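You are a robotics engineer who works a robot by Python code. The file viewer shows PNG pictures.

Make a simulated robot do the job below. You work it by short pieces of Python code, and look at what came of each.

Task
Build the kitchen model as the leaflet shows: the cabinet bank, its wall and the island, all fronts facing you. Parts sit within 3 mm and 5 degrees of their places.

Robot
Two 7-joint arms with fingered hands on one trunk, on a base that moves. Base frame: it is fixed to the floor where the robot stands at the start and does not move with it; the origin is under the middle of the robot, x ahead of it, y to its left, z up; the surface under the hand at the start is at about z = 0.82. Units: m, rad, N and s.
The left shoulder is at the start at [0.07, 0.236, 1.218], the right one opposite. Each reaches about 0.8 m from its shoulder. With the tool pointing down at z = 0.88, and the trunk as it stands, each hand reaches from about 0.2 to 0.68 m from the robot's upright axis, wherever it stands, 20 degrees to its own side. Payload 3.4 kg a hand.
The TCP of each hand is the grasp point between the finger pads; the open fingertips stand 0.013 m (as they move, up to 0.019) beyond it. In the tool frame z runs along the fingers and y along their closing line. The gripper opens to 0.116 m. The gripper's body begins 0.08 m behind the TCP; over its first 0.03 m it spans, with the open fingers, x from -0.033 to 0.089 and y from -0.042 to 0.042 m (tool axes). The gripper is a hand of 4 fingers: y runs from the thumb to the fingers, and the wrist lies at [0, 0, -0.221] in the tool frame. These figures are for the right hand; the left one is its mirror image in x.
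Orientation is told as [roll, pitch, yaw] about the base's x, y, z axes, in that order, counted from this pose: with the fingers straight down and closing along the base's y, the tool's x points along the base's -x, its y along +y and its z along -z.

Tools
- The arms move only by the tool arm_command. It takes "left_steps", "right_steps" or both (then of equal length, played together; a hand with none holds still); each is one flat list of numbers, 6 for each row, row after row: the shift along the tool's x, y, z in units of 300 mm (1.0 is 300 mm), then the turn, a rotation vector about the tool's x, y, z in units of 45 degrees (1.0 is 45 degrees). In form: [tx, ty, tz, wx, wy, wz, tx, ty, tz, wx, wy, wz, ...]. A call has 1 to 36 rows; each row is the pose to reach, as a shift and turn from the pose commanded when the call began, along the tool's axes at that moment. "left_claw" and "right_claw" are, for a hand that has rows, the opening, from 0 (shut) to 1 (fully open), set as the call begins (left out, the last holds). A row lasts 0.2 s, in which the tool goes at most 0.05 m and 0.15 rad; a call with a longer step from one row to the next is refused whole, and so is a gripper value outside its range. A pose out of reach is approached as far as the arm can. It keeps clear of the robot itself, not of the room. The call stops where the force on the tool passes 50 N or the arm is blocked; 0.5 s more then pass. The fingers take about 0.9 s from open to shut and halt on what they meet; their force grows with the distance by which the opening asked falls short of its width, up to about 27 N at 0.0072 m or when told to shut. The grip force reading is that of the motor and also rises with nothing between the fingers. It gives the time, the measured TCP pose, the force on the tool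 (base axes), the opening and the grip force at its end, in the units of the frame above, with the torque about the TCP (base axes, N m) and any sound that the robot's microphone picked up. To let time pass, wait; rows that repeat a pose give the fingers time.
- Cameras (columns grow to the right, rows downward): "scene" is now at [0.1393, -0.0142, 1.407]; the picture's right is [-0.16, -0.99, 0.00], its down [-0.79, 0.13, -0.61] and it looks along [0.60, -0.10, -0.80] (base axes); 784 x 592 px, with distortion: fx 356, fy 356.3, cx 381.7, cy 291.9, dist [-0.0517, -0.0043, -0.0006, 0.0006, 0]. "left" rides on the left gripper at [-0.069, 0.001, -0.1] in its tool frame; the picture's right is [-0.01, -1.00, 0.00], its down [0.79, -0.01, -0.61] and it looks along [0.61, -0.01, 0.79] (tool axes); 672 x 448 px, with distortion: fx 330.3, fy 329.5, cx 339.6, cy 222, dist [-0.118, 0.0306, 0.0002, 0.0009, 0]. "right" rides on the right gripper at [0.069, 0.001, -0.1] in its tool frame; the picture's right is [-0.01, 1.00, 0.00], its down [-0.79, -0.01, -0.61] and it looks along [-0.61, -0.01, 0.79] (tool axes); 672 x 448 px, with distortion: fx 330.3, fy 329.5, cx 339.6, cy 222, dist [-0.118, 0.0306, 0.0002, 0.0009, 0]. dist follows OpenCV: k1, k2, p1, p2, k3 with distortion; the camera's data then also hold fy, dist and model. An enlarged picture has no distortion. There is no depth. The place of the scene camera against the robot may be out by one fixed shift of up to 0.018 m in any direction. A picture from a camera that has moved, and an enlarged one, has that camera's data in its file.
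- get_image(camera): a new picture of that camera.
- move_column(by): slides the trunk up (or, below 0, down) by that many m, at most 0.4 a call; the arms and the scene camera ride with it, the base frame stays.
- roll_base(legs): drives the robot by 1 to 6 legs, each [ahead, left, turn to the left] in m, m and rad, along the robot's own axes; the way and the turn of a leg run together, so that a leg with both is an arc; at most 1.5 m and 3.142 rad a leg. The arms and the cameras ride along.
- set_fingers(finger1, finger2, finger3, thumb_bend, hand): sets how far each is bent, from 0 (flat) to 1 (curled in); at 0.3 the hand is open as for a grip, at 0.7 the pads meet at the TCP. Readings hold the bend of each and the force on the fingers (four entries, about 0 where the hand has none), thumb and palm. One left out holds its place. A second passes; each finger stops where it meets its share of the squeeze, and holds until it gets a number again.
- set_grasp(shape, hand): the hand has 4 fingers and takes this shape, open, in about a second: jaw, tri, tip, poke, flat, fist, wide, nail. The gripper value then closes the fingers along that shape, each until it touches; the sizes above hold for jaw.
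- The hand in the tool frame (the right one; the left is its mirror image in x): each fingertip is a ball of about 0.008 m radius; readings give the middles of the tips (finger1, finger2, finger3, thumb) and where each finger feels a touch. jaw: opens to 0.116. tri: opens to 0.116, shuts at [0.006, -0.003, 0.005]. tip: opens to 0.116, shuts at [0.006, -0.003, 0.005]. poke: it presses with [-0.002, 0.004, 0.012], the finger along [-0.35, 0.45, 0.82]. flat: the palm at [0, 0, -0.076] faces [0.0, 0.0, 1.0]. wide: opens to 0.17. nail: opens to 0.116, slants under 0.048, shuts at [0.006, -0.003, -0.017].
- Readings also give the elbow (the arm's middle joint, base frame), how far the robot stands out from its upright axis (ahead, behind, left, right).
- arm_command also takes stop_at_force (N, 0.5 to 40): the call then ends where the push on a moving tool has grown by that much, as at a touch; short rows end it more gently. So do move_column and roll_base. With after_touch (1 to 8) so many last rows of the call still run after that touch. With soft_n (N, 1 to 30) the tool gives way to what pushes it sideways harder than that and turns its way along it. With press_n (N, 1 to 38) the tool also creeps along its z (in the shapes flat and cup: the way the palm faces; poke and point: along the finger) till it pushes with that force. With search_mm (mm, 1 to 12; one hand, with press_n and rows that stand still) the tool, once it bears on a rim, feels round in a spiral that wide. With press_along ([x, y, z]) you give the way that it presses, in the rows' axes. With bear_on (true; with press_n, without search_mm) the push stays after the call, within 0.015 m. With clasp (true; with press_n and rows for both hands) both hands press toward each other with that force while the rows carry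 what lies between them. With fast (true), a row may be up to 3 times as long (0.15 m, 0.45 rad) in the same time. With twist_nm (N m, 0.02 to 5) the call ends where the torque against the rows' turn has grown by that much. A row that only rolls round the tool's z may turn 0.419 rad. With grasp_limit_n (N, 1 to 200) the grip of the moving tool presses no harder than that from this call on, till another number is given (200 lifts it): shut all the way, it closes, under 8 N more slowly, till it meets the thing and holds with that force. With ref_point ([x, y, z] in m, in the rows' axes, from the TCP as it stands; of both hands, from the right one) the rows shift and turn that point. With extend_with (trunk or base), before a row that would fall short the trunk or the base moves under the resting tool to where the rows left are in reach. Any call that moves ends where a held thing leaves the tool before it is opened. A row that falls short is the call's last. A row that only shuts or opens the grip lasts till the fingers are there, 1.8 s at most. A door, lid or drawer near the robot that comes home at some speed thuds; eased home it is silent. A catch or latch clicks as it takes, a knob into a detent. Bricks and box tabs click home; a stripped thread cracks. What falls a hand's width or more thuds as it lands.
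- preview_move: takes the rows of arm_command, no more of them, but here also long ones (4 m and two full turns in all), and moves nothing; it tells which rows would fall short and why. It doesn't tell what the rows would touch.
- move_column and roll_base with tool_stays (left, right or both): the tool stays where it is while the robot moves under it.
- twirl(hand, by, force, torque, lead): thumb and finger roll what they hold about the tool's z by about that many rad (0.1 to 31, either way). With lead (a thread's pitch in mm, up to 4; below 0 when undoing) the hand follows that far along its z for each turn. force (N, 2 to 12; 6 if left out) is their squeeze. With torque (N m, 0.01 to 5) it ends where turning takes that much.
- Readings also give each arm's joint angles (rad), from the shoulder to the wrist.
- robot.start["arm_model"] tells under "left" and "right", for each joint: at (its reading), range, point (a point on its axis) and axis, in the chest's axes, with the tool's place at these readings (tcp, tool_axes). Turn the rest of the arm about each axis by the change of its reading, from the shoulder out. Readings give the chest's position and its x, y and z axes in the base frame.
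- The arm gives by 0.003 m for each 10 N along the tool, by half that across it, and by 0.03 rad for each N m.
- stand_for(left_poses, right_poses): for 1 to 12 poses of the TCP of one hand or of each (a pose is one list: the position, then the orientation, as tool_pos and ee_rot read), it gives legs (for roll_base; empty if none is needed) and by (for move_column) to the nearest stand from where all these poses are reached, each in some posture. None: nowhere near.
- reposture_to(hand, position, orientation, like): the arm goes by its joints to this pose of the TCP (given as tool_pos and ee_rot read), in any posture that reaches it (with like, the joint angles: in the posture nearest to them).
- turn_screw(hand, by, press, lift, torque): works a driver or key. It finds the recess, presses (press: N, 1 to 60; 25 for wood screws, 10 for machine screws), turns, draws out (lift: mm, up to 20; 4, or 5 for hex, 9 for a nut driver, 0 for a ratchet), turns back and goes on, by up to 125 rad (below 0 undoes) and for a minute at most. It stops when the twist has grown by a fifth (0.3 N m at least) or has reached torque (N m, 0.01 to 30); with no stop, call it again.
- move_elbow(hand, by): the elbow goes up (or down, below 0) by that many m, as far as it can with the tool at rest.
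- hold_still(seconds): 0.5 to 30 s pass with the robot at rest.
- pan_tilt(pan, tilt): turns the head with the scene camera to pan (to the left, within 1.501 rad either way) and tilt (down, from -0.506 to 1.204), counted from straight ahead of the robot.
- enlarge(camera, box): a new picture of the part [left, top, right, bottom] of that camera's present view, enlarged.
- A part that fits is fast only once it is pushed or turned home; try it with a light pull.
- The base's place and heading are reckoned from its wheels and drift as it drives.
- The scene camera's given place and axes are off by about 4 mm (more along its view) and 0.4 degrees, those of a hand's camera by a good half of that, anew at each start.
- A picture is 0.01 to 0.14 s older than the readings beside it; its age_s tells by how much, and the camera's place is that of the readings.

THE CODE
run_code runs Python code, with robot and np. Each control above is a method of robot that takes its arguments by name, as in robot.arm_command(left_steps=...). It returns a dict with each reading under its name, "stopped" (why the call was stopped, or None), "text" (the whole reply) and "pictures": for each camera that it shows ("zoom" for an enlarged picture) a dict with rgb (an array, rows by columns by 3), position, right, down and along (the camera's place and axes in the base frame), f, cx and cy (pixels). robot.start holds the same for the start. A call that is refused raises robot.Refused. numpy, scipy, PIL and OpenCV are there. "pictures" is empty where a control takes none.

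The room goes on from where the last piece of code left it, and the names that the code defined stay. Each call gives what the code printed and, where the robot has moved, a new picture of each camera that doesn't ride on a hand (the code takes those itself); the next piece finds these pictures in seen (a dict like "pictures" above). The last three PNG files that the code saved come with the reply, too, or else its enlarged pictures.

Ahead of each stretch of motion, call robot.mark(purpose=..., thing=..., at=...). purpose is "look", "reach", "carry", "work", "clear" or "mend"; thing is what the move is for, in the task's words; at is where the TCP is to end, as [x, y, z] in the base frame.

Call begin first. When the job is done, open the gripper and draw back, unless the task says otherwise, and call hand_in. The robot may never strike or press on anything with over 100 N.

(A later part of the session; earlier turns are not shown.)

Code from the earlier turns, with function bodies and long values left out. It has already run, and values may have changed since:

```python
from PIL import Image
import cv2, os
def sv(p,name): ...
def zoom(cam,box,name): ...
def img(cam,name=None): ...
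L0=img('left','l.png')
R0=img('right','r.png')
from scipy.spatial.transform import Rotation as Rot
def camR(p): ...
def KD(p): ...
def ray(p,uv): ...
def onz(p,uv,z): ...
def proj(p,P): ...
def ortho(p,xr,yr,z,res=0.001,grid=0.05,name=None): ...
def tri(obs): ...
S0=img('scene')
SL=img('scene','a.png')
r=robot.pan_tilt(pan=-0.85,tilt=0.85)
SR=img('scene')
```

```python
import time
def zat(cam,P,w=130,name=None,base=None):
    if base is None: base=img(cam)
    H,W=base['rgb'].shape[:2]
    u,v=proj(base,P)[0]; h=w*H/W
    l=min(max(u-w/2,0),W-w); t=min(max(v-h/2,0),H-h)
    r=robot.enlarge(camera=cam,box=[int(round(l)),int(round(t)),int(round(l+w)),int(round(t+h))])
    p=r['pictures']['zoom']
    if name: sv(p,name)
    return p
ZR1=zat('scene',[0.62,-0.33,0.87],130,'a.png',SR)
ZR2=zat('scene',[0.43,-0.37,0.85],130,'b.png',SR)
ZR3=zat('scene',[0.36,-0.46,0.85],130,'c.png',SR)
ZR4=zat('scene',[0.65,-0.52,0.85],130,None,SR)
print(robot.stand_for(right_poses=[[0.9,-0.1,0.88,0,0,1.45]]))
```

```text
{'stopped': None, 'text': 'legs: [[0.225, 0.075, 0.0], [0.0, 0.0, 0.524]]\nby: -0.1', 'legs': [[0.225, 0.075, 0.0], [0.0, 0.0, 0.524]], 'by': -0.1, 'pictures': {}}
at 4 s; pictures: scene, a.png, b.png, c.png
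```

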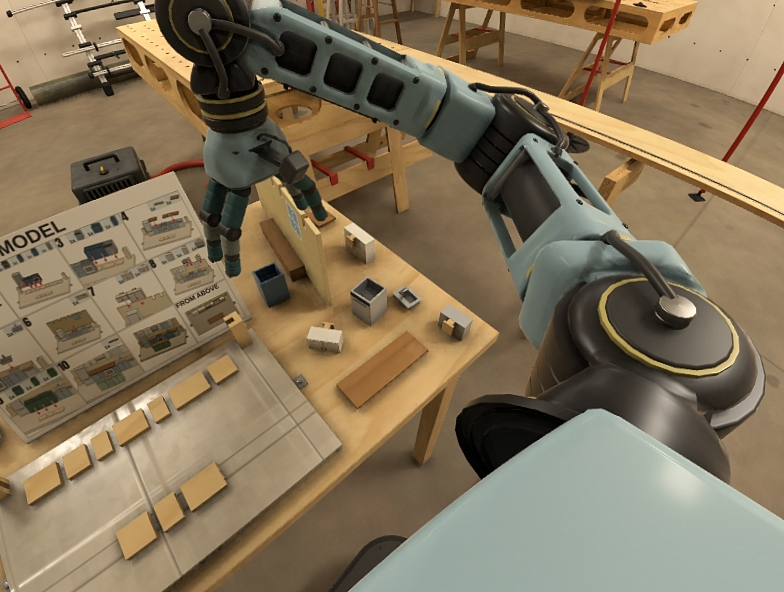

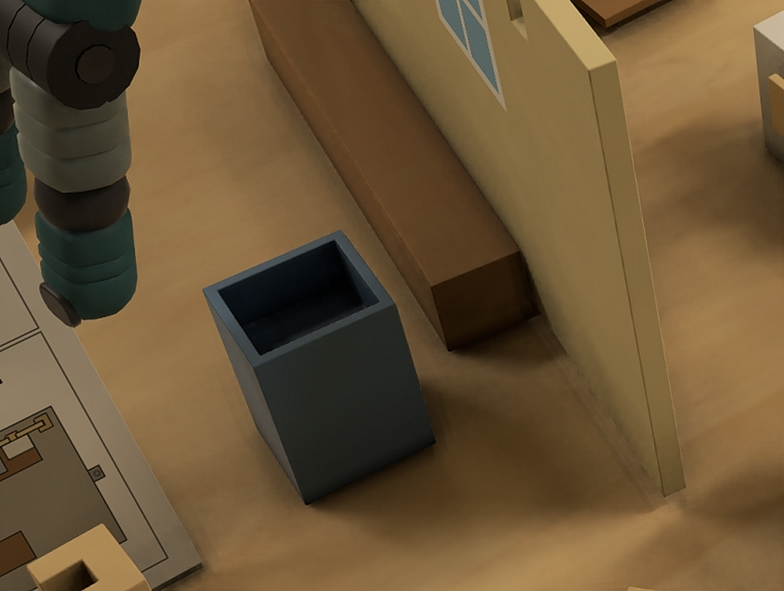

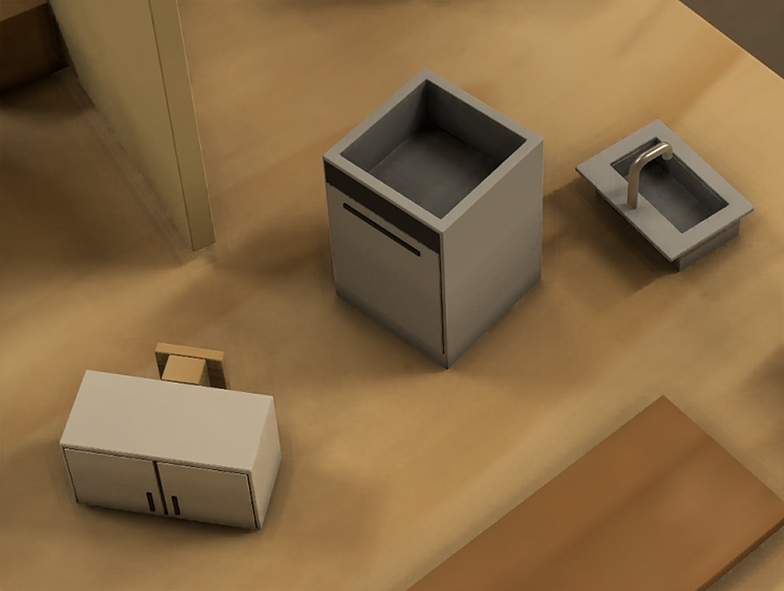

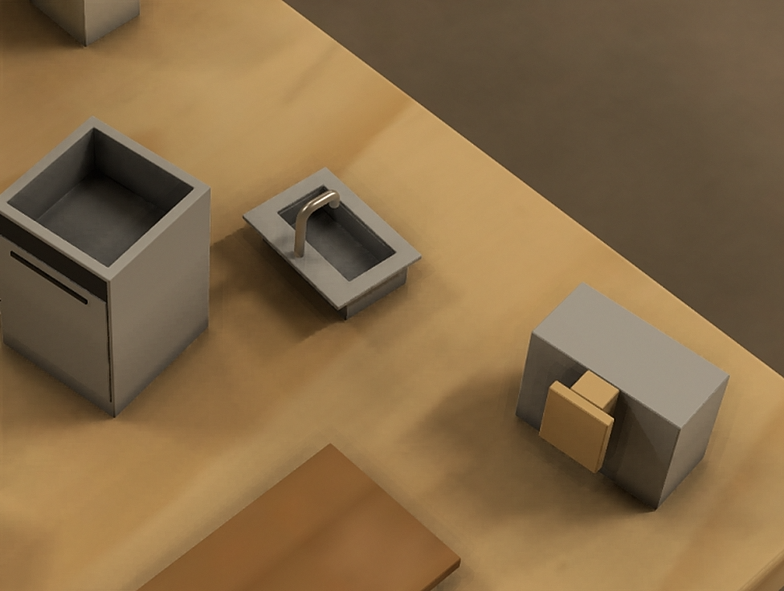

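```python
r=robot.pan_tilt(pan=0.05,tilt=0.95)
S1=img('scene')
P1=zat('scene',[0.58,0.17,0.85],130,'a.png',S1)
P2=zat('scene',[0.55,-0.09,0.85],130,'b.png',S1)
P3=zat('scene',[0.40,0.06,0.84],130,'c.png',S1)
```

```text
at 6 s; pictures: scene, a.png, b.png, c.png
```

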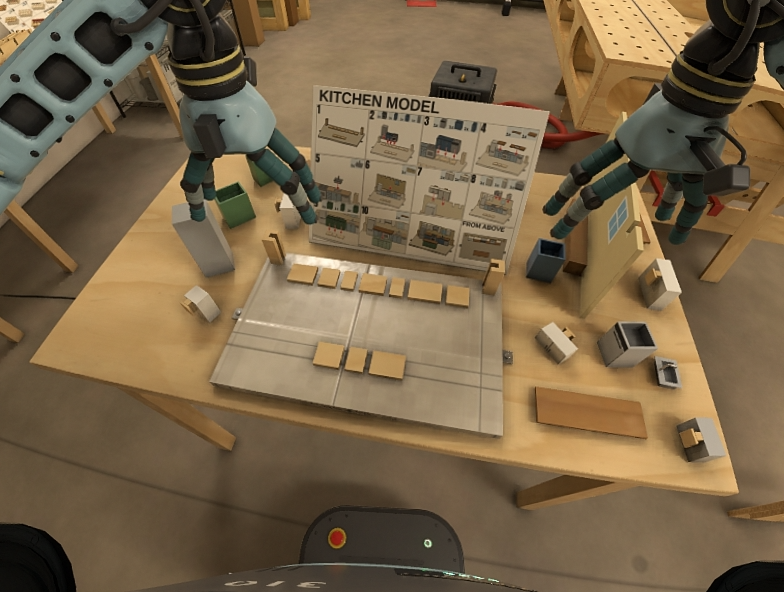

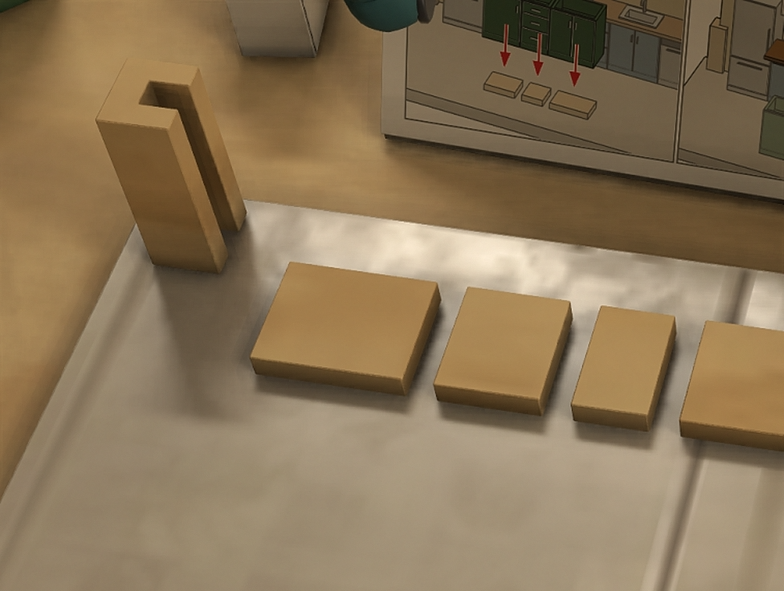

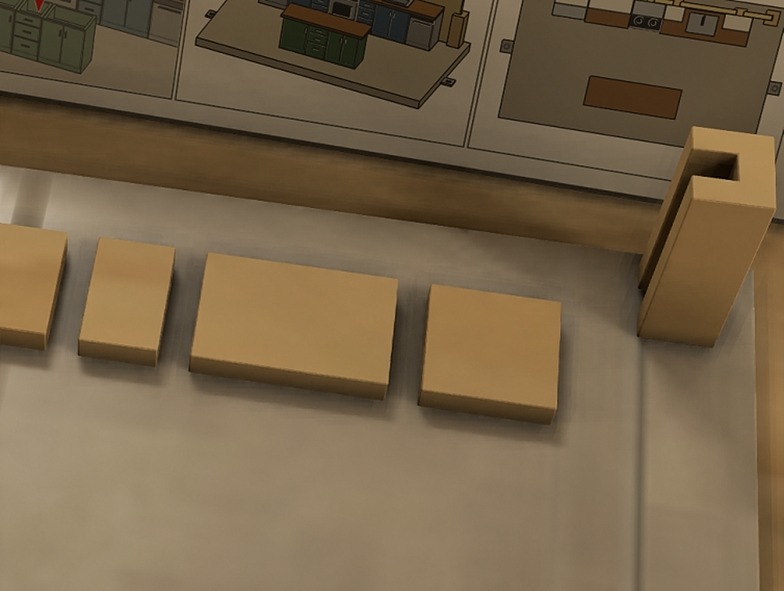

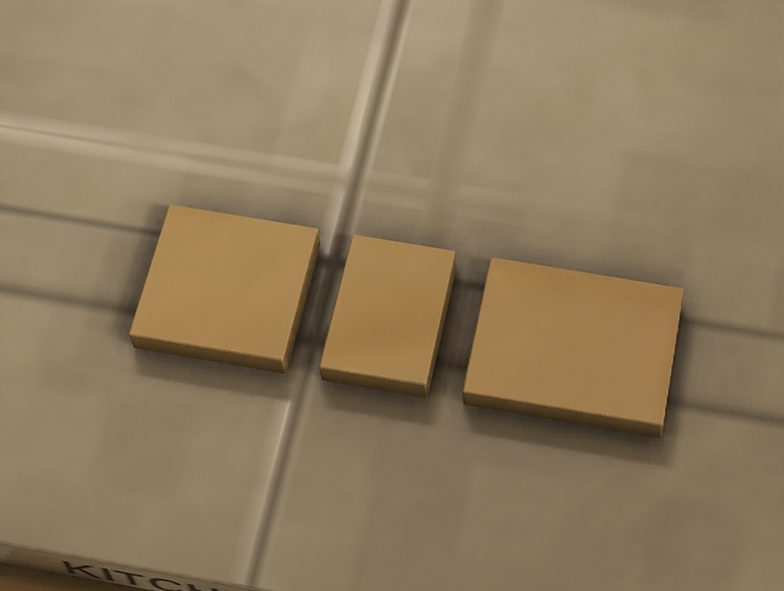

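```python
padpix={ # order: back-left, back-right, front-right, front-left (top face)
 0:(P1,[(290,262),(438,282.5),(404,379),(250,357)]),
 1:(P1,[(468,287),(570.5,301),(541,399),(434,384)]),
 2:(P1,[(601,305.5),(675,315.5),(648,415),(571.5,404.5)]),
 4:(P2,[(99,238),(175,247),(156,349),(79,339)]),
 5:(P2,[(207.5,252.5),(398,278),(387,383),(190,355)]),
 6:(P2,[(430.5,284),(561,301.5),(556,408),(419.5,389)]),
 7:(P3,[(169.5,205),(318.5,228.5),(284,359),(129.5,334)]),
 8:(P3,[(353.5,235),(455,251.5),(426,383),(320,365)]),
 9:(P3,[(491.5,258),(683,288.5),(663.5,425),(464,392)])}
for k,(p,uv) in padpix.items():
    Q=onz(p,uv,0.845); c=Q.mean(0)
    w=(np.linalg.norm(Q[0]-Q[1])+np.linalg.norm(Q[3]-Q[2]))/2; d=(np.linalg.norm(Q[0]-Q[3])+np.linalg.norm(Q[1]-Q[2]))/2
    e=Q[0]-Q[1]+Q[3]-Q[2]
    print(k,c,round(w,4),round(d,4),np.degrees(np.arctan2(-e[0],e[1])))
L1=img('left');R1=img('right')
ZLp=zat('left',[0.39,0.06,0.84],170,'a.png',L1)
ZRp=zat('right',[0.55,-0.11,0.85],170,'b.png',R1)
ZRq=zat('right',[0.44,-0.37,0.85],240,'c.png',R1)
```

```text
0 [0.574  0.1857 0.845 ] 0.0527 0.0417 -7.0039443187215245
1 [0.5672 0.1313 0.845 ] 0.036 0.0417 -6.845853930232323
2 [0.562  0.0904 0.845 ] 0.0255 0.042 -6.694046069414723
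4 [ 0.5498 -0.0049  0.845 ] 0.0251 0.0416 -5.8359182226950335
5 [ 0.543  -0.0593  0.845 ] 0.0627 0.0419 -6.805191210598568
6 [ 0.535  -0.1218  0.845 ] 0.0424 0.0419 -6.707177351770183
7 [0.3992 0.1089 0.845 ] 0.0453 0.0417 -6.787230281086435
8 [0.3932 0.0608 0.845 ] 0.0305 0.0413 -7.163303790070628
9 [0.386  0.0068 0.845 ] 0.0564 0.0419 -6.930704808588707
at 6 s; pictures: a.png, b.png, c.png
```

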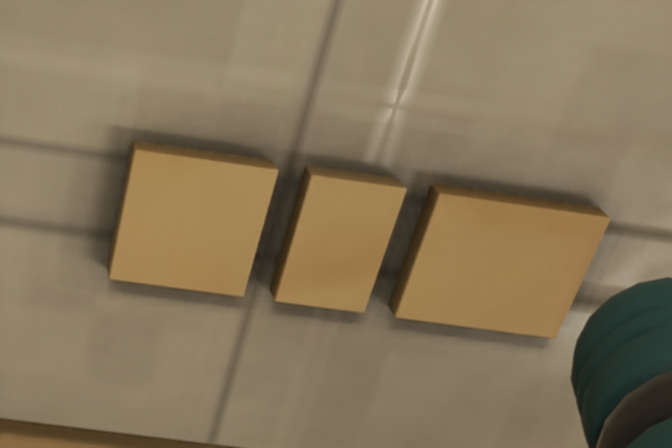

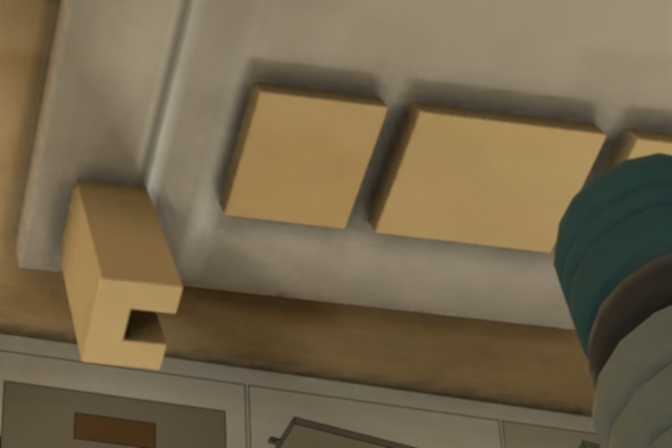

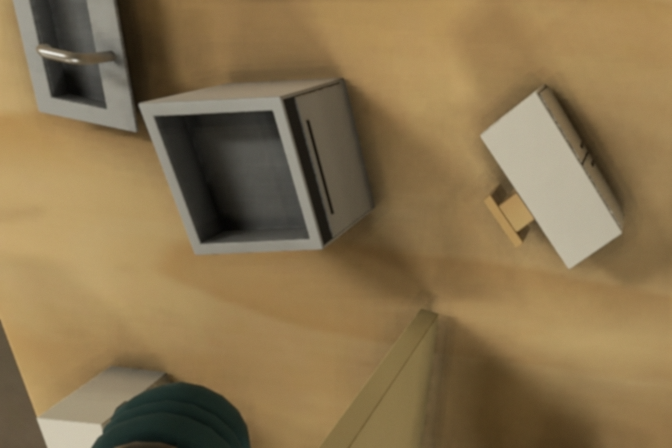

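```python
from scipy.optimize import least_squares
hp={7:(ZLp,[(133,150),(277,170),(243,296),(110,278)]),
    8:(ZLp,[(310,174),(405,188),(362,312),(276,301)]),
    9:(ZLp,[(438,193),(609,218),(555,338),(395,317)]),
    6:(ZRp,[(345,227),(224,213),(260,91),(386,106)]),
    5:(ZRp,[(551,252),(375,232),(417,110),(605,135)])}
def shifted(p,d,rv=None):
    q=dict(p); q['position']=np.array(p['position'])+d
    if rv is not None:
        R=camR(p)@Rot.from_rotvec(rv).as_matrix()
        q['right'],q['down'],q['along']=R[:,0],R[:,1],R[:,2]
    return q
for k in hp:
    for z in (0.835,0.845):
        A=onz(hp[k][0],hp[k][1],z); B=onz(padpix[k][0],padpix[k][1],z)
        print(k,z,A.mean(0),B.mean(0)-A.mean(0),np.linalg.norm(A[0]-A[1]),np.linalg.norm(A[0]-A[3]))
def res(x):
    o=[]
    for k in hp:
        A=onz(hp[k][0],hp[k][1],x[3]); B=onz(shifted(padpix[k][0],x[:3]),padpix[k][1],x[3])
        o+=list((A-B)[:,:2].ravel())
    return np.array(o)*1000
s=least_squares(res,[0,0,0,0.84]); print(s.x,np.std(s.fun)); print(s.fun.reshape(-1,8))
```

```text
7 0.835 [0.3903 0.1012 0.835 ] [0.0135 0.0095 0.    ] 0.045093430790803156 0.041329941451595395
7 0.845 [0.3941 0.1029 0.845 ] [0.0051 0.006  0.    ] 0.04389061855311838 0.04022751569935231
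8 0.835 [0.3842 0.0535 0.835 ] [0.0135 0.0083 0.    ] 0.030445365835432392 0.04198416210618366
8 0.845 [0.3881 0.0564 0.845 ] [0.005  0.0043 0.    ] 0.029633272855026083 0.04086428581634144
9 0.835 [0.3771 0.0001 0.835 ] [0.0134 0.0068 0.    ] 0.056117708828923814 0.04179047288774644
9 0.845 [0.3813 0.0044 0.845 ] [0.0048 0.0024 0.    ] 0.05462083742777889 0.0406757630214422
6 0.835 [ 0.5313 -0.116   0.835 ] [ 0.0108 -0.008   0.    ] 0.04249131917955484 0.04203078496334571
6 0.845 [ 0.5273 -0.1192  0.845 ] [ 0.0077 -0.0025  0.    ] 0.04139363591477688 0.040944998733344465
5 0.835 [ 0.5398 -0.0532  0.835 ] [ 0.0105 -0.0073  0.    ] 0.06320590665044233 0.04183504479778721
5 0.845 [ 0.5356 -0.058   0.845 ] [ 0.0075 -0.0013  0.    ] 0.06157310100201963 0.04075431514659154
[ 0.004  -0.0019 -0.0153  0.8472] 0.47604625397605327
[[-0.0222 -0.3826 -0.2224 -0.0569 -0.1443 -0.2054  0.3197 -1.15  ]
 [ 0.2167  0.1181 -0.0225  0.1768 -0.26    0.4876 -0.4941 -0.8663]
 [ 0.0518  0.3909 -0.491   0.7621 -0.0276  0.9885  0.1773  0.1002]
 [ 0.1795  0.1237 -0.3332 -0.1324 -0.2326  0.0532 -0.0631 -0.942 ]
 [ 0.8623  0.7463  0.2028  0.3133 -0.4276 -0.796   0.7305  0.2711]]
at 6 s; pictures: none, as the robot has not moved
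```

```python
SOFF=np.array([0.004,-0.002,-0.014])
S1c=shifted(S1,SOFF)
b=onz(S1c,[(310,241),(507,275)],0.822); print('leaf bottom',b,np.linalg.norm(b[0]-b[1]))
for z in (1.05,1.07,1.09,1.11):
    t=onz(S1c,[(314,86),(547,111)],z); print(z,t,np.linalg.norm(t[0]-t[1]))
print(tri([(S1c,(547,111)),(R0,(331,418))]))
print('table',onz(S1c,[(31,361),(737,492),(190,150),(650,180)],0.82))
print('legs',onz(S1c,[(232,448),(520,505)],0.0))
print('plate',onz(S1c,[(211,382),(502,435)],0.839))
for z in (0.15,0.25,0.35): print('base',z,onz(S1c,[(303,545),(380,507),(464,545)],z))
z=zoom('left',[270,160,500,400],'a.png')
z=zoom('right',[280,230,480,440],'b.png')
z=zoom('scene',[230,470,560,592],'c.png')
```

```text
leaf bottom [[ 0.674   0.1868  0.822 ]
 [ 0.601  -0.23    0.822 ]] 0.42319131873564286
1.05 [[ 0.8963  0.181   1.05  ]
 [ 0.8231 -0.2789  1.05  ]] 0.465728553615559
1.07 [[ 0.8519  0.1705  1.07  ]
 [ 0.7831 -0.2624  1.07  ]] 0.43834886204497936
1.09 [[ 0.8076  0.1599  1.09  ]
 [ 0.743  -0.2459  1.09  ]] 0.4109691704743998
1.11 [[ 0.7632  0.1494  1.11  ]
 [ 0.703  -0.2294  1.11  ]] 0.3835894789038201
(array([ 0.7661, -0.255 ,  1.0755]), [0.002787245845131144, 0.0027872458451310613])
table [[ 0.358   0.6585  0.82  ]
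 [ 0.2057 -0.5287  0.82  ]
 [ 1.0131  0.5937  0.82  ]
 [ 0.9477 -0.6703  0.82  ]]
legs [[ 0.3906  0.5726  0.    ]
 [ 0.2581 -0.4664  0.    ]]
plate [[ 0.3388  0.2917  0.839 ]
 [ 0.2807 -0.1708  0.839 ]]
base 0.15 [[ 0.1108  0.23    0.15  ]
 [ 0.2231  0.012   0.15  ]
 [ 0.1352 -0.2368  0.15  ]]
base 0.25 [[ 0.1133  0.2116  0.25  ]
 [ 0.2165  0.0112  0.25  ]
 [ 0.1357 -0.2176  0.25  ]]
base 0.35 [[ 0.1158  0.1932  0.35  ]
 [ 0.21    0.0104  0.35  ]
 [ 0.1363 -0.1983  0.35  ]]
at 6 s; pictures: a.png, b.png, c.png
```

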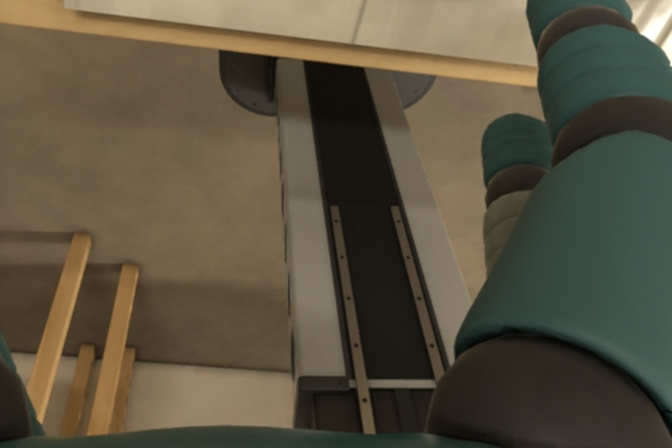

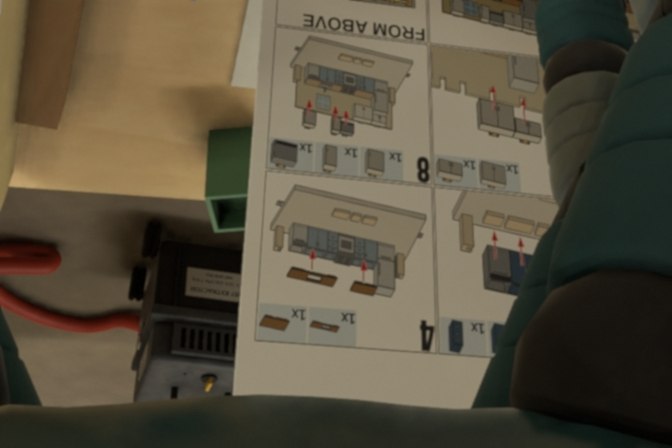

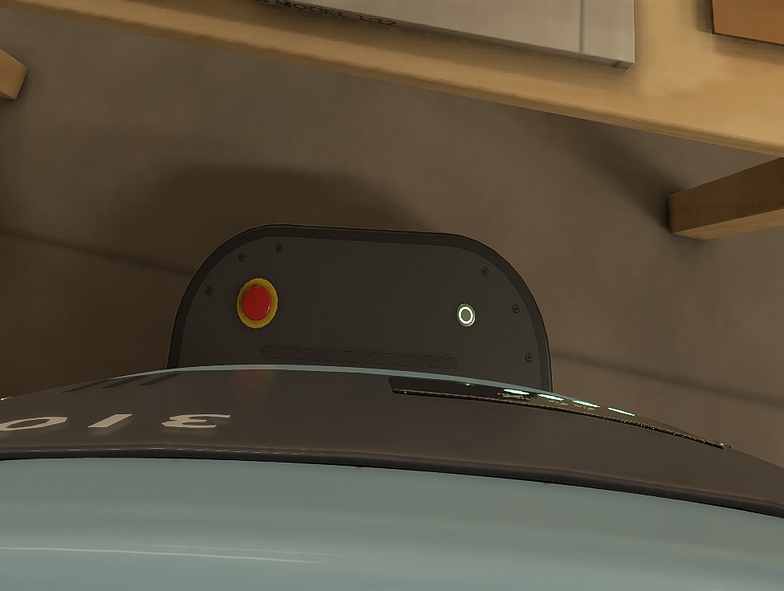

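```python
AM=robot.start['arm_model']
R0T=np.diag([-1.,1,-1])
def rpy2R(rpy): return Rot.from_euler('xyz',rpy).as_matrix()@R0T
def R2rpy(R): return Rot.from_matrix(R@R0T.T).as_euler('xyz')
def Rz(a): return Rot.from_euler('z',a).as_matrix()
def _rod(a,t):
    K=np.array([[0,-a[2],a[1]],[a[2],0,-a[0]],[-a[1],a[0],0]]); return np.eye(3)+np.sin(t)*K+(1-np.cos(t))*K@K
AMn={h:dict(at=np.array(AM[h]['at']),rng=np.array(AM[h]['range']),pt=np.array(AM[h]['point']),ax=np.array([np.array(a)/np.linalg.norm(a) for a in AM[h]['axis']]),tcp=np.array(AM[h]['tcp']),R=np.array(AM[h]['tool_axes']).T) for h in ('left','right')}
def fk(h,q):
    m=AMn[h]; R=np.eye(3); t=np.zeros(3); pts=[]; axs=[]
    for i in range(7):
        pts.append(R@m['pt'][i]+t); axs.append(R@m['ax'][i])
        Ri=_rod(m['ax'][i],q[i]-m['at'][i]); t=R@(m['pt'][i]-Ri@m['pt'][i])+t; R=R@Ri
    return R@m['tcp']+t,R@m['R'],np.array(pts),np.array(axs)
def ik(h,p,R,q0,it=80,qpref=None):
    m=AMn[h]; q=np.array(q0,float)
    for k in range(it):
        pp,RR,pts,axs=fk(h,q)
        e=np.r_[p-pp,0.3*Rot.from_matrix(R@RR.T).as_rotvec()]
        if np.linalg.norm(e)<2e-4: break
        J=np.r_[np.cross(axs,pp-pts).T,0.3*axs.T]
        act=np.ones(7,bool)
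        for _ in range(3):
            Ja=J*act
            dq=Ja.T@np.linalg.solve(Ja@Ja.T+1e-4*np.eye(6),e)
            n=np.abs(dq).max()
            if n>0.3: dq*=0.3/n
            bad=((q+dq<m['rng'][:,0]+0.02)&(dq<0))|((q+dq>m['rng'][:,1]-0.02)&(dq>0))
            if not (bad&act).any(): break
            act&=~bad
        q=np.clip(q+dq,m['rng'][:,0]+0.02,m['rng'][:,1]-0.02)
    return q,np.linalg.norm(e)
print(fk('left',AMn['left']['at'])[1]); print(rpy2R([0,0,0]))
rng=np.random.default_rng(0)
def sols(h,pw,rpy,chest,hd=0,n=40):
    p=Rz(-hd)@(np.array(pw)-chest); R=Rz(-hd)@rpy2R(rpy); out=[]
    m=AMn[h]
    for i in range(n):
        q0=rng.uniform(m['rng'][:,0],m['rng'][:,1]); q0[:4]=m['at'][:4]+rng.normal(0,0.7,4); q0=np.clip(q0,m['rng'][:,0]+.03,m['rng'][:,1]-.03)
        q,e=ik(h,p,R,q0)
        if e<1e-3:
            pts=fk(h,q)[2]@Rz(hd).T+chest
            out.append((q,pts[3],pts[5]))
    return out
for cz in (1.218,1.3,1.4):
  for cx in (0.25,0.3,0.35):
    s=sols('right',[0.89,-0.12,0.88],[0,0,1.45],np.array([cx,0,cz]),0,25)
    print(cz,cx,len(s), (max(s,key=lambda a:a[1][2])[1] if s else None))
zc=zoom('left',[270,160,500,400],'a.png')
d=ray(zc,[(396.5,376),(366,208),(335,65)]); o=zc['position']
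print(o+d*((0-o[1])/d[:,1])[:,None])
```

```text
[[-1.      0.0001  0.0056]
 [ 0.0001  1.      0.0003]
 [-0.0056  0.0003 -1.    ]]
[[-1.  0.  0.]
 [ 0.  1.  0.]
 [ 0.  0. -1.]]
1.218 0.25 0 None
1.218 0.3 16 [ 0.6412 -0.2463  1.2244]
1.218 0.35 15 [ 0.6839 -0.2596  1.2776]
1.3 0.25 0 None
1.3 0.3 16 [ 0.6337 -0.2064  1.2421]
1.3 0.35 16 [ 0.6897 -0.2612  1.2829]
1.4 0.25 0 None
1.4 0.3 0 None
1.4 0.35 16 [ 0.6559 -0.1519  1.294 ]
[[-0.0734  0.      0.8821]
 [-0.0534  0.      0.6553]
 [-0.0578  0.      0.2883]]
at 6 s; pictures: a.png
```

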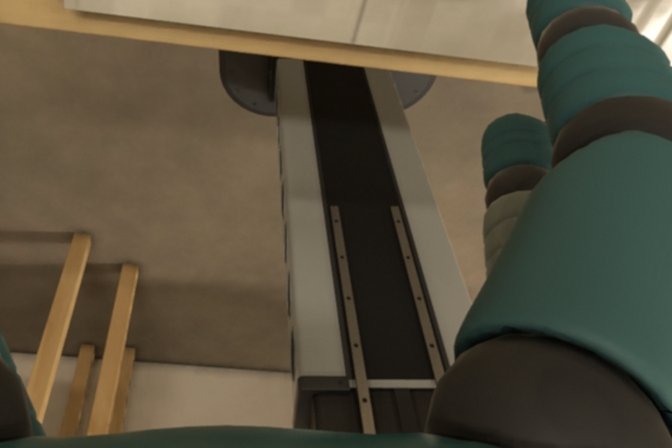

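```python
approx={'fridge':(0.6,0.38,0.9),'w_narrow':(0.48,0.37,0.85),'g1':(0.75,0.37,0.86),'w_single':(0.75,0.26,0.85),'blue':(0.62,-0.3,0.86),'dw':(0.44,-0.42,0.86),'w_small':(0.45,-0.29,0.84),'itop':(0.32,-0.33,0.83),'hood':(0.28,-0.49,0.84),'w_big':(0.56,-0.54,0.85),'wall':(0.62,-0.4,0.92)}
Z1={k:zat('scene',v,130 if k!='wall' else 200,None,S1) for k,v in approx.items()}
sv(Z1['fridge'],'a.png');sv(Z1['wall'],'b.png')
Zpl=zoom('scene',[195,225,525,445],'c.png')
st=robot.hold_still.__doc__
print(st)
print([m for m in dir(robot) if not m.startswith('_')])
```

```text
None
['Refused', 'start']
at 6 s; pictures: a.png, b.png, c.png
```

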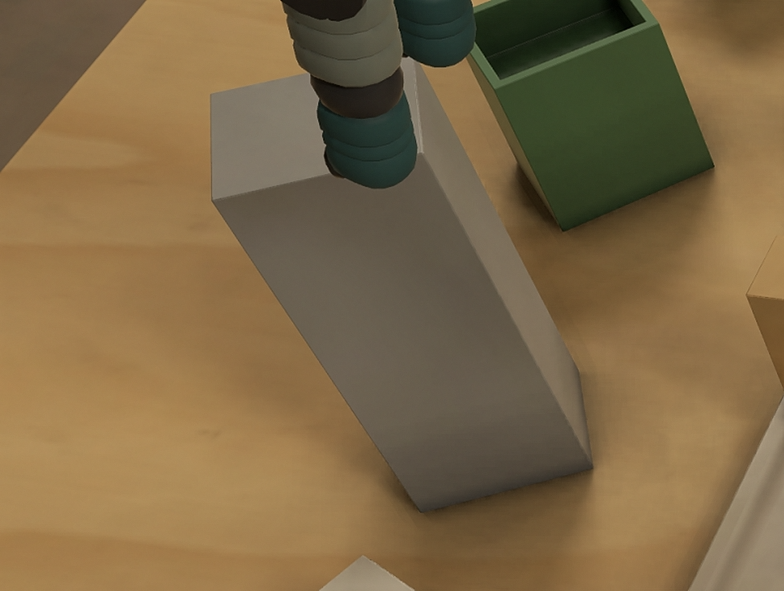

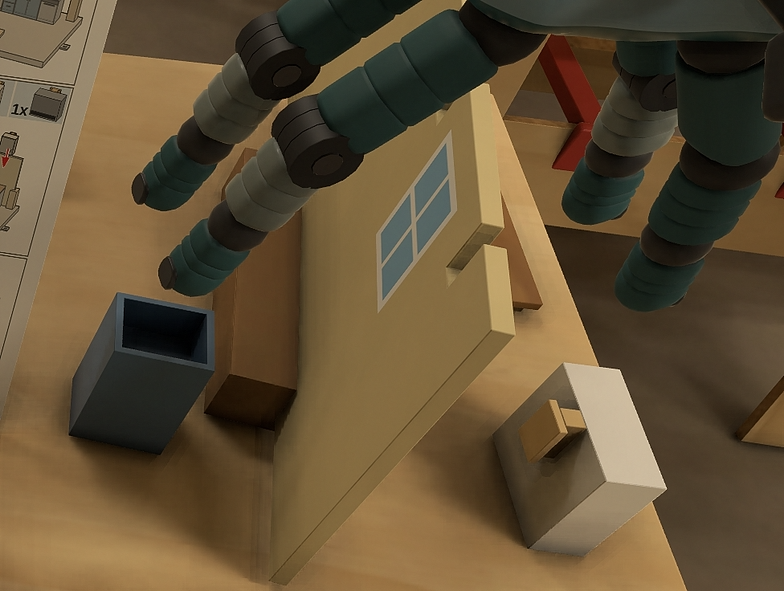

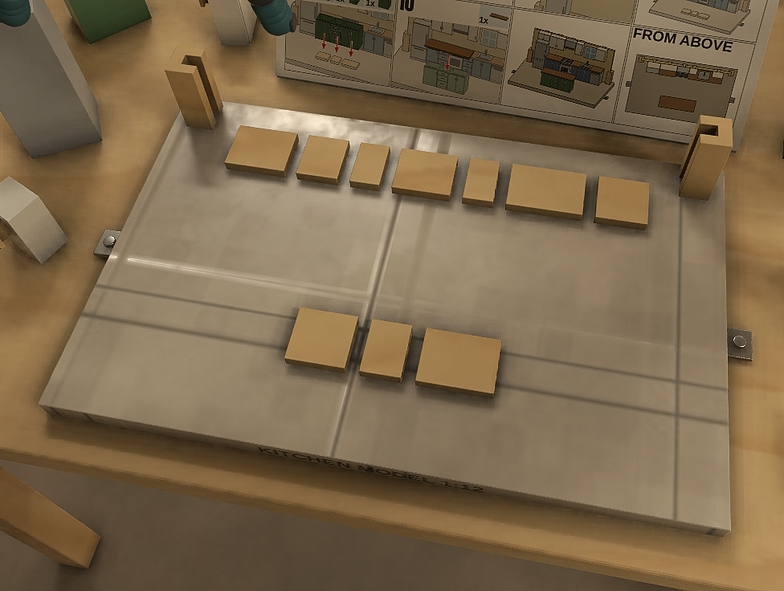

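```python
ZT=0.82
def fitbox(obs,init,z0=None,fix=(),verbose=True):
    # init: x,y,yaw,D,W,H,z0
    x0=np.array(list(init)+([ZT if z0 is None else z0] if len(init)==6 else []),float)
    free=[i for i in range(7) if i not in fix and not (i==6 and len(init)==6)]
    def f(v):
        x=x0.copy(); x[free]=v; o=[]
        for p,L in obs:
            P=np.array([[s[0]*x[3]/2,s[1]*x[4]/2,s[2]*x[5]] for s,_ in L])@Rz(x[2]).T+[x[0],x[1],x[6]]
            dist=np.linalg.norm(P-p['position'],axis=1)[:,None]
            o+=list(((proj(p,P)-np.array([u for _,u in L]))*dist/p['f']*1000).ravel())
        return np.array(o)
    s=least_squares(f,x0[free]); x=x0.copy(); x[free]=s.x
    if verbose: print('xy %.4f %.4f yaw %.1f  D %.4f W %.4f H %.4f z0 %.4f rms %.2fmm'%(x[0],x[1],np.degrees(x[2]),x[3],x[4],x[5],x[6],np.sqrt(np.mean(s.fun**2))))
    return x
sh=lambda p:shifted(p,SOFF)
fr=fitbox([(sh(Z1['fridge']),[((-1,1,1),(212,200)),((1,1,1),(210.5,94)),((-1,-1,1),(422,153)),((1,-1,1),(415,57)),((-1,1,0),(421,512)),((-1,-1,0),(593,467)),((1,-1,0),(580,372))])],[0.6,0.38,0.3,0.05,0.06,0.15])
bl=fitbox([(sh(ZR1),[((-1,1,1),(256,365)),((1,1,1),(203,290)),((1,-1,1),(341,229.5)),((-1,-1,1),(396,303)),((-1,1,0),(306,504)),((-1,-1,0),(435,443))])],[0.62,-0.3,-0.2,0.034,0.05,0.07])
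dw=fitbox([(sh(ZR2),[((-1,1,1),(323,156)),((1,1,1),(427,68)),((1,-1,1),(543,139)),((-1,-1,1),(443,232)),((-1,-1,0),(447,369)),((1,-1,0),(541,280)),((-1,1,0),(336,293))])],[0.44,-0.42,-1.5,0.05,0.05,0.07])
ws=fitbox([(sh(ZR2),[((-1,1,1),(60,443)),((1,1,1),(87,370)),((1,-1,1),(273,396)),((-1,-1,1),(251,472)),((-1,-1,0),(260,531)),((1,-1,0),(281,457)),((-1,1,0),(76,503))])],[0.45,-0.29,-1.0,0.028,0.06,0.03])
hd=fitbox([(sh(ZR3),[((1,-1,1),(531,332)),((-1,-1,1),(584,282)),((-1,1,1),(729,376)),((1,1,1),(681,428)),((1,1,0),(656,508)),((1,-1,0),(516,414))])],[0.28,-0.49,1.5,0.028,0.06,0.04])
wl=fitbox([(sh(Z1['wall']),[((-1,-1,1),(490,332)),((1,-1,1),(514,335)),((-1,-1,0),(271,583)),((1,-1,0),(287,585)),((1,1,1),(489,85))])],[0.72,-0.42,-1.85,0.008,0.42,0.19])
```

```text
xy 0.5984 0.3669 yaw 22.2  D 0.0481 W 0.0600 H 0.1499 z0 0.8200 rms 0.50mm
xy 0.6149 -0.2928 yaw -13.2  D 0.0430 W 0.0495 H 0.0718 z0 0.8200 rms 0.31mm
xy 0.4338 -0.3940 yaw -88.3  D 0.0495 W 0.0497 H 0.0717 z0 0.8200 rms 0.22mm
xy 0.4430 -0.2818 yaw -58.4  D 0.0279 W 0.0597 H 0.0337 z0 0.8200 rms 0.10mm
xy 0.2811 -0.4730 yaw 89.0  D 0.0276 W 0.0556 H 0.0440 z0 0.8200 rms 0.23mm
xy 0.5853 -0.3848 yaw -107.1  D 0.0082 W 0.1689 H 0.1920 z0 0.8200 rms 0.59mm
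at 6 s; pictures: none, as the robot has not moved
```

```python
TY=np.radians(-7.0); nT=np.array([np.cos(TY),np.sin(TY)]); tT=np.array([-np.sin(TY),np.cos(TY)])
ST=dict(robot.start)
def upd(r):
    global ST
    ST.update({k:v for k,v in r.items() if k!='pictures'}); return r
def brief(r,h=None):
    for hh in ([h] if h else ['left','right']):
        print(hh,'pos',np.array(r[hh+'_tool_pos']),'rot',np.degrees(r[hh+'_ee_rot']).round(1),'F',r[hh+'_wrist_force'],'open',r[hh+'_opening'],'gf',r[hh+'_grasp_force'],'elb',r[hh+'_elbow'],'q',r[hh+'_joint angles'])
    print('t',r['time_s'],'stopped',r['stopped'],'base',r['robot x, y, heading'],'chest',r['chest position'], {k:v for k,v in r.items() if k not in robot.start and k!='pictures'})
def drive_to(xy,hd,**kw):
    x,y,h=ST['robot x, y, heading']
    d=Rz(-h)[:2,:2]@(np.array(xy)-[x,y]); th=hd-h
    if abs(th)>1e-4:
        V=np.array([[np.sin(th),-(1-np.cos(th))],[1-np.cos(th),np.sin(th)]])/th; d=np.linalg.solve(V,d)
    return upd(robot.roll_base(legs=[[float(d[0]),float(d[1]),float(th)]],**kw))
robot.mark(purpose="reach",thing="base cabinets",at=[0.70,-0.28,1.22])
r=upd(robot.move_column(by=0.10)); brief(r)
r=drive_to(0.275*nT+0.03*tT,TY); brief(r)
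R2=img('right','a.png'); L2=img('left','b.png')
```

```text
left pos [0.4621 0.1641 1.208 ] rot [ 0.1  0.1 -0.1] F [0.1, -0.4, -0.6] open 0.1159 gf 0.0 elb [0.2963, 0.3907, 1.3056] q [1.452, 0.689, -1.08, 1.766, -1.585, 1.995, -0.518]
right pos [ 0.4429 -0.2433  1.2198] rot [0.1 0.1 0. ] F [0.1, -0.4, -0.3] open 0.116 gf 0.0 elb [0.2506, -0.4443, 1.3131] q [1.443, 0.946, -1.03, 1.869, -1.513, 2.009, 2.487]
t 7.2 stopped None base [0.0012, -0.0031, 0.002] chest [0.0022, -0.0003, 1.3212] {}
left pos [0.7531 0.1034 1.2093] rot [ 0.2  0.2 -7.1] F [0.0, 0.0, 0.4] open 0.1159 gf 0.1 elb [0.6182, 0.3472, 1.3067] q [1.456, 0.684, -1.08, 1.763, -1.585, 1.998, -0.518]
right pos [ 0.6833 -0.298   1.2201] rot [-0.1  0.1 -7. ] F [-0.9, -0.1, 0.9] open 0.116 gf 0.0 elb [0.4672, -0.4744, 1.3101] q [1.445, 0.944, -1.028, 1.868, -1.51, 2.014, 2.489]
t 9.9 stopped None base [0.2733, -0.0008, -0.123] chest [0.2769, -0.0031, 1.3198] {}
at 10 s; pictures: scene, a.png, b.png
```

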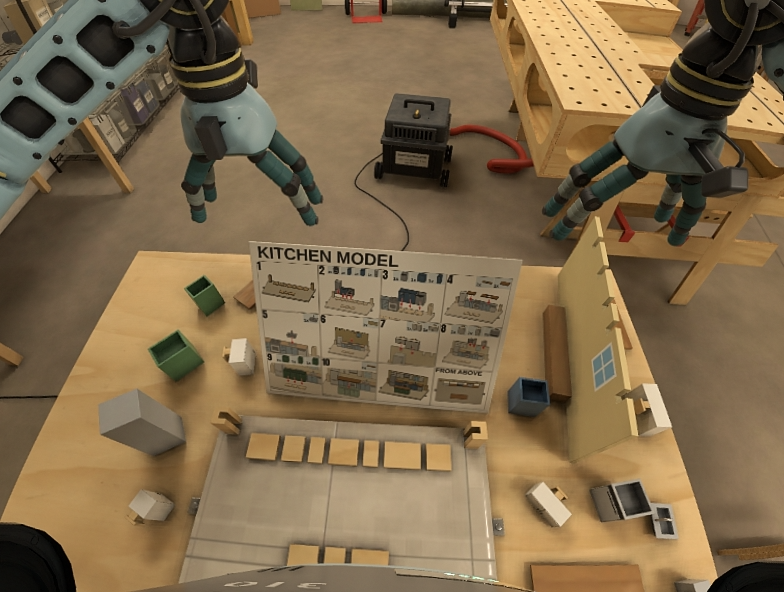

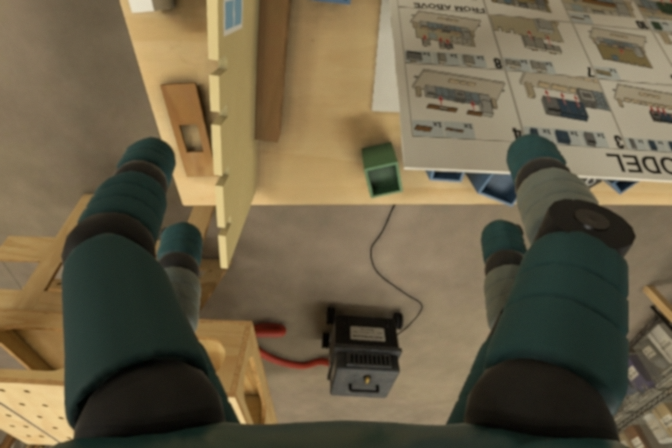

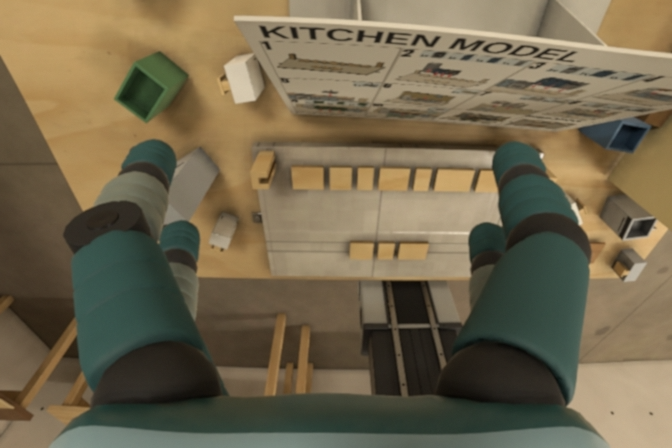

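```python
z1=zoom('right',[350,100,650,240],'a.png')
ortho(R2,(0.65,1.1),(-0.65,0.35),0.892,0.001,name='o.png')
ortho(L2,(0.15,0.9),(-0.5,0.55),0.847,0.001,name='o2.png');
```

```text
at 10 s; pictures: a.png, o.png, o2.png
```

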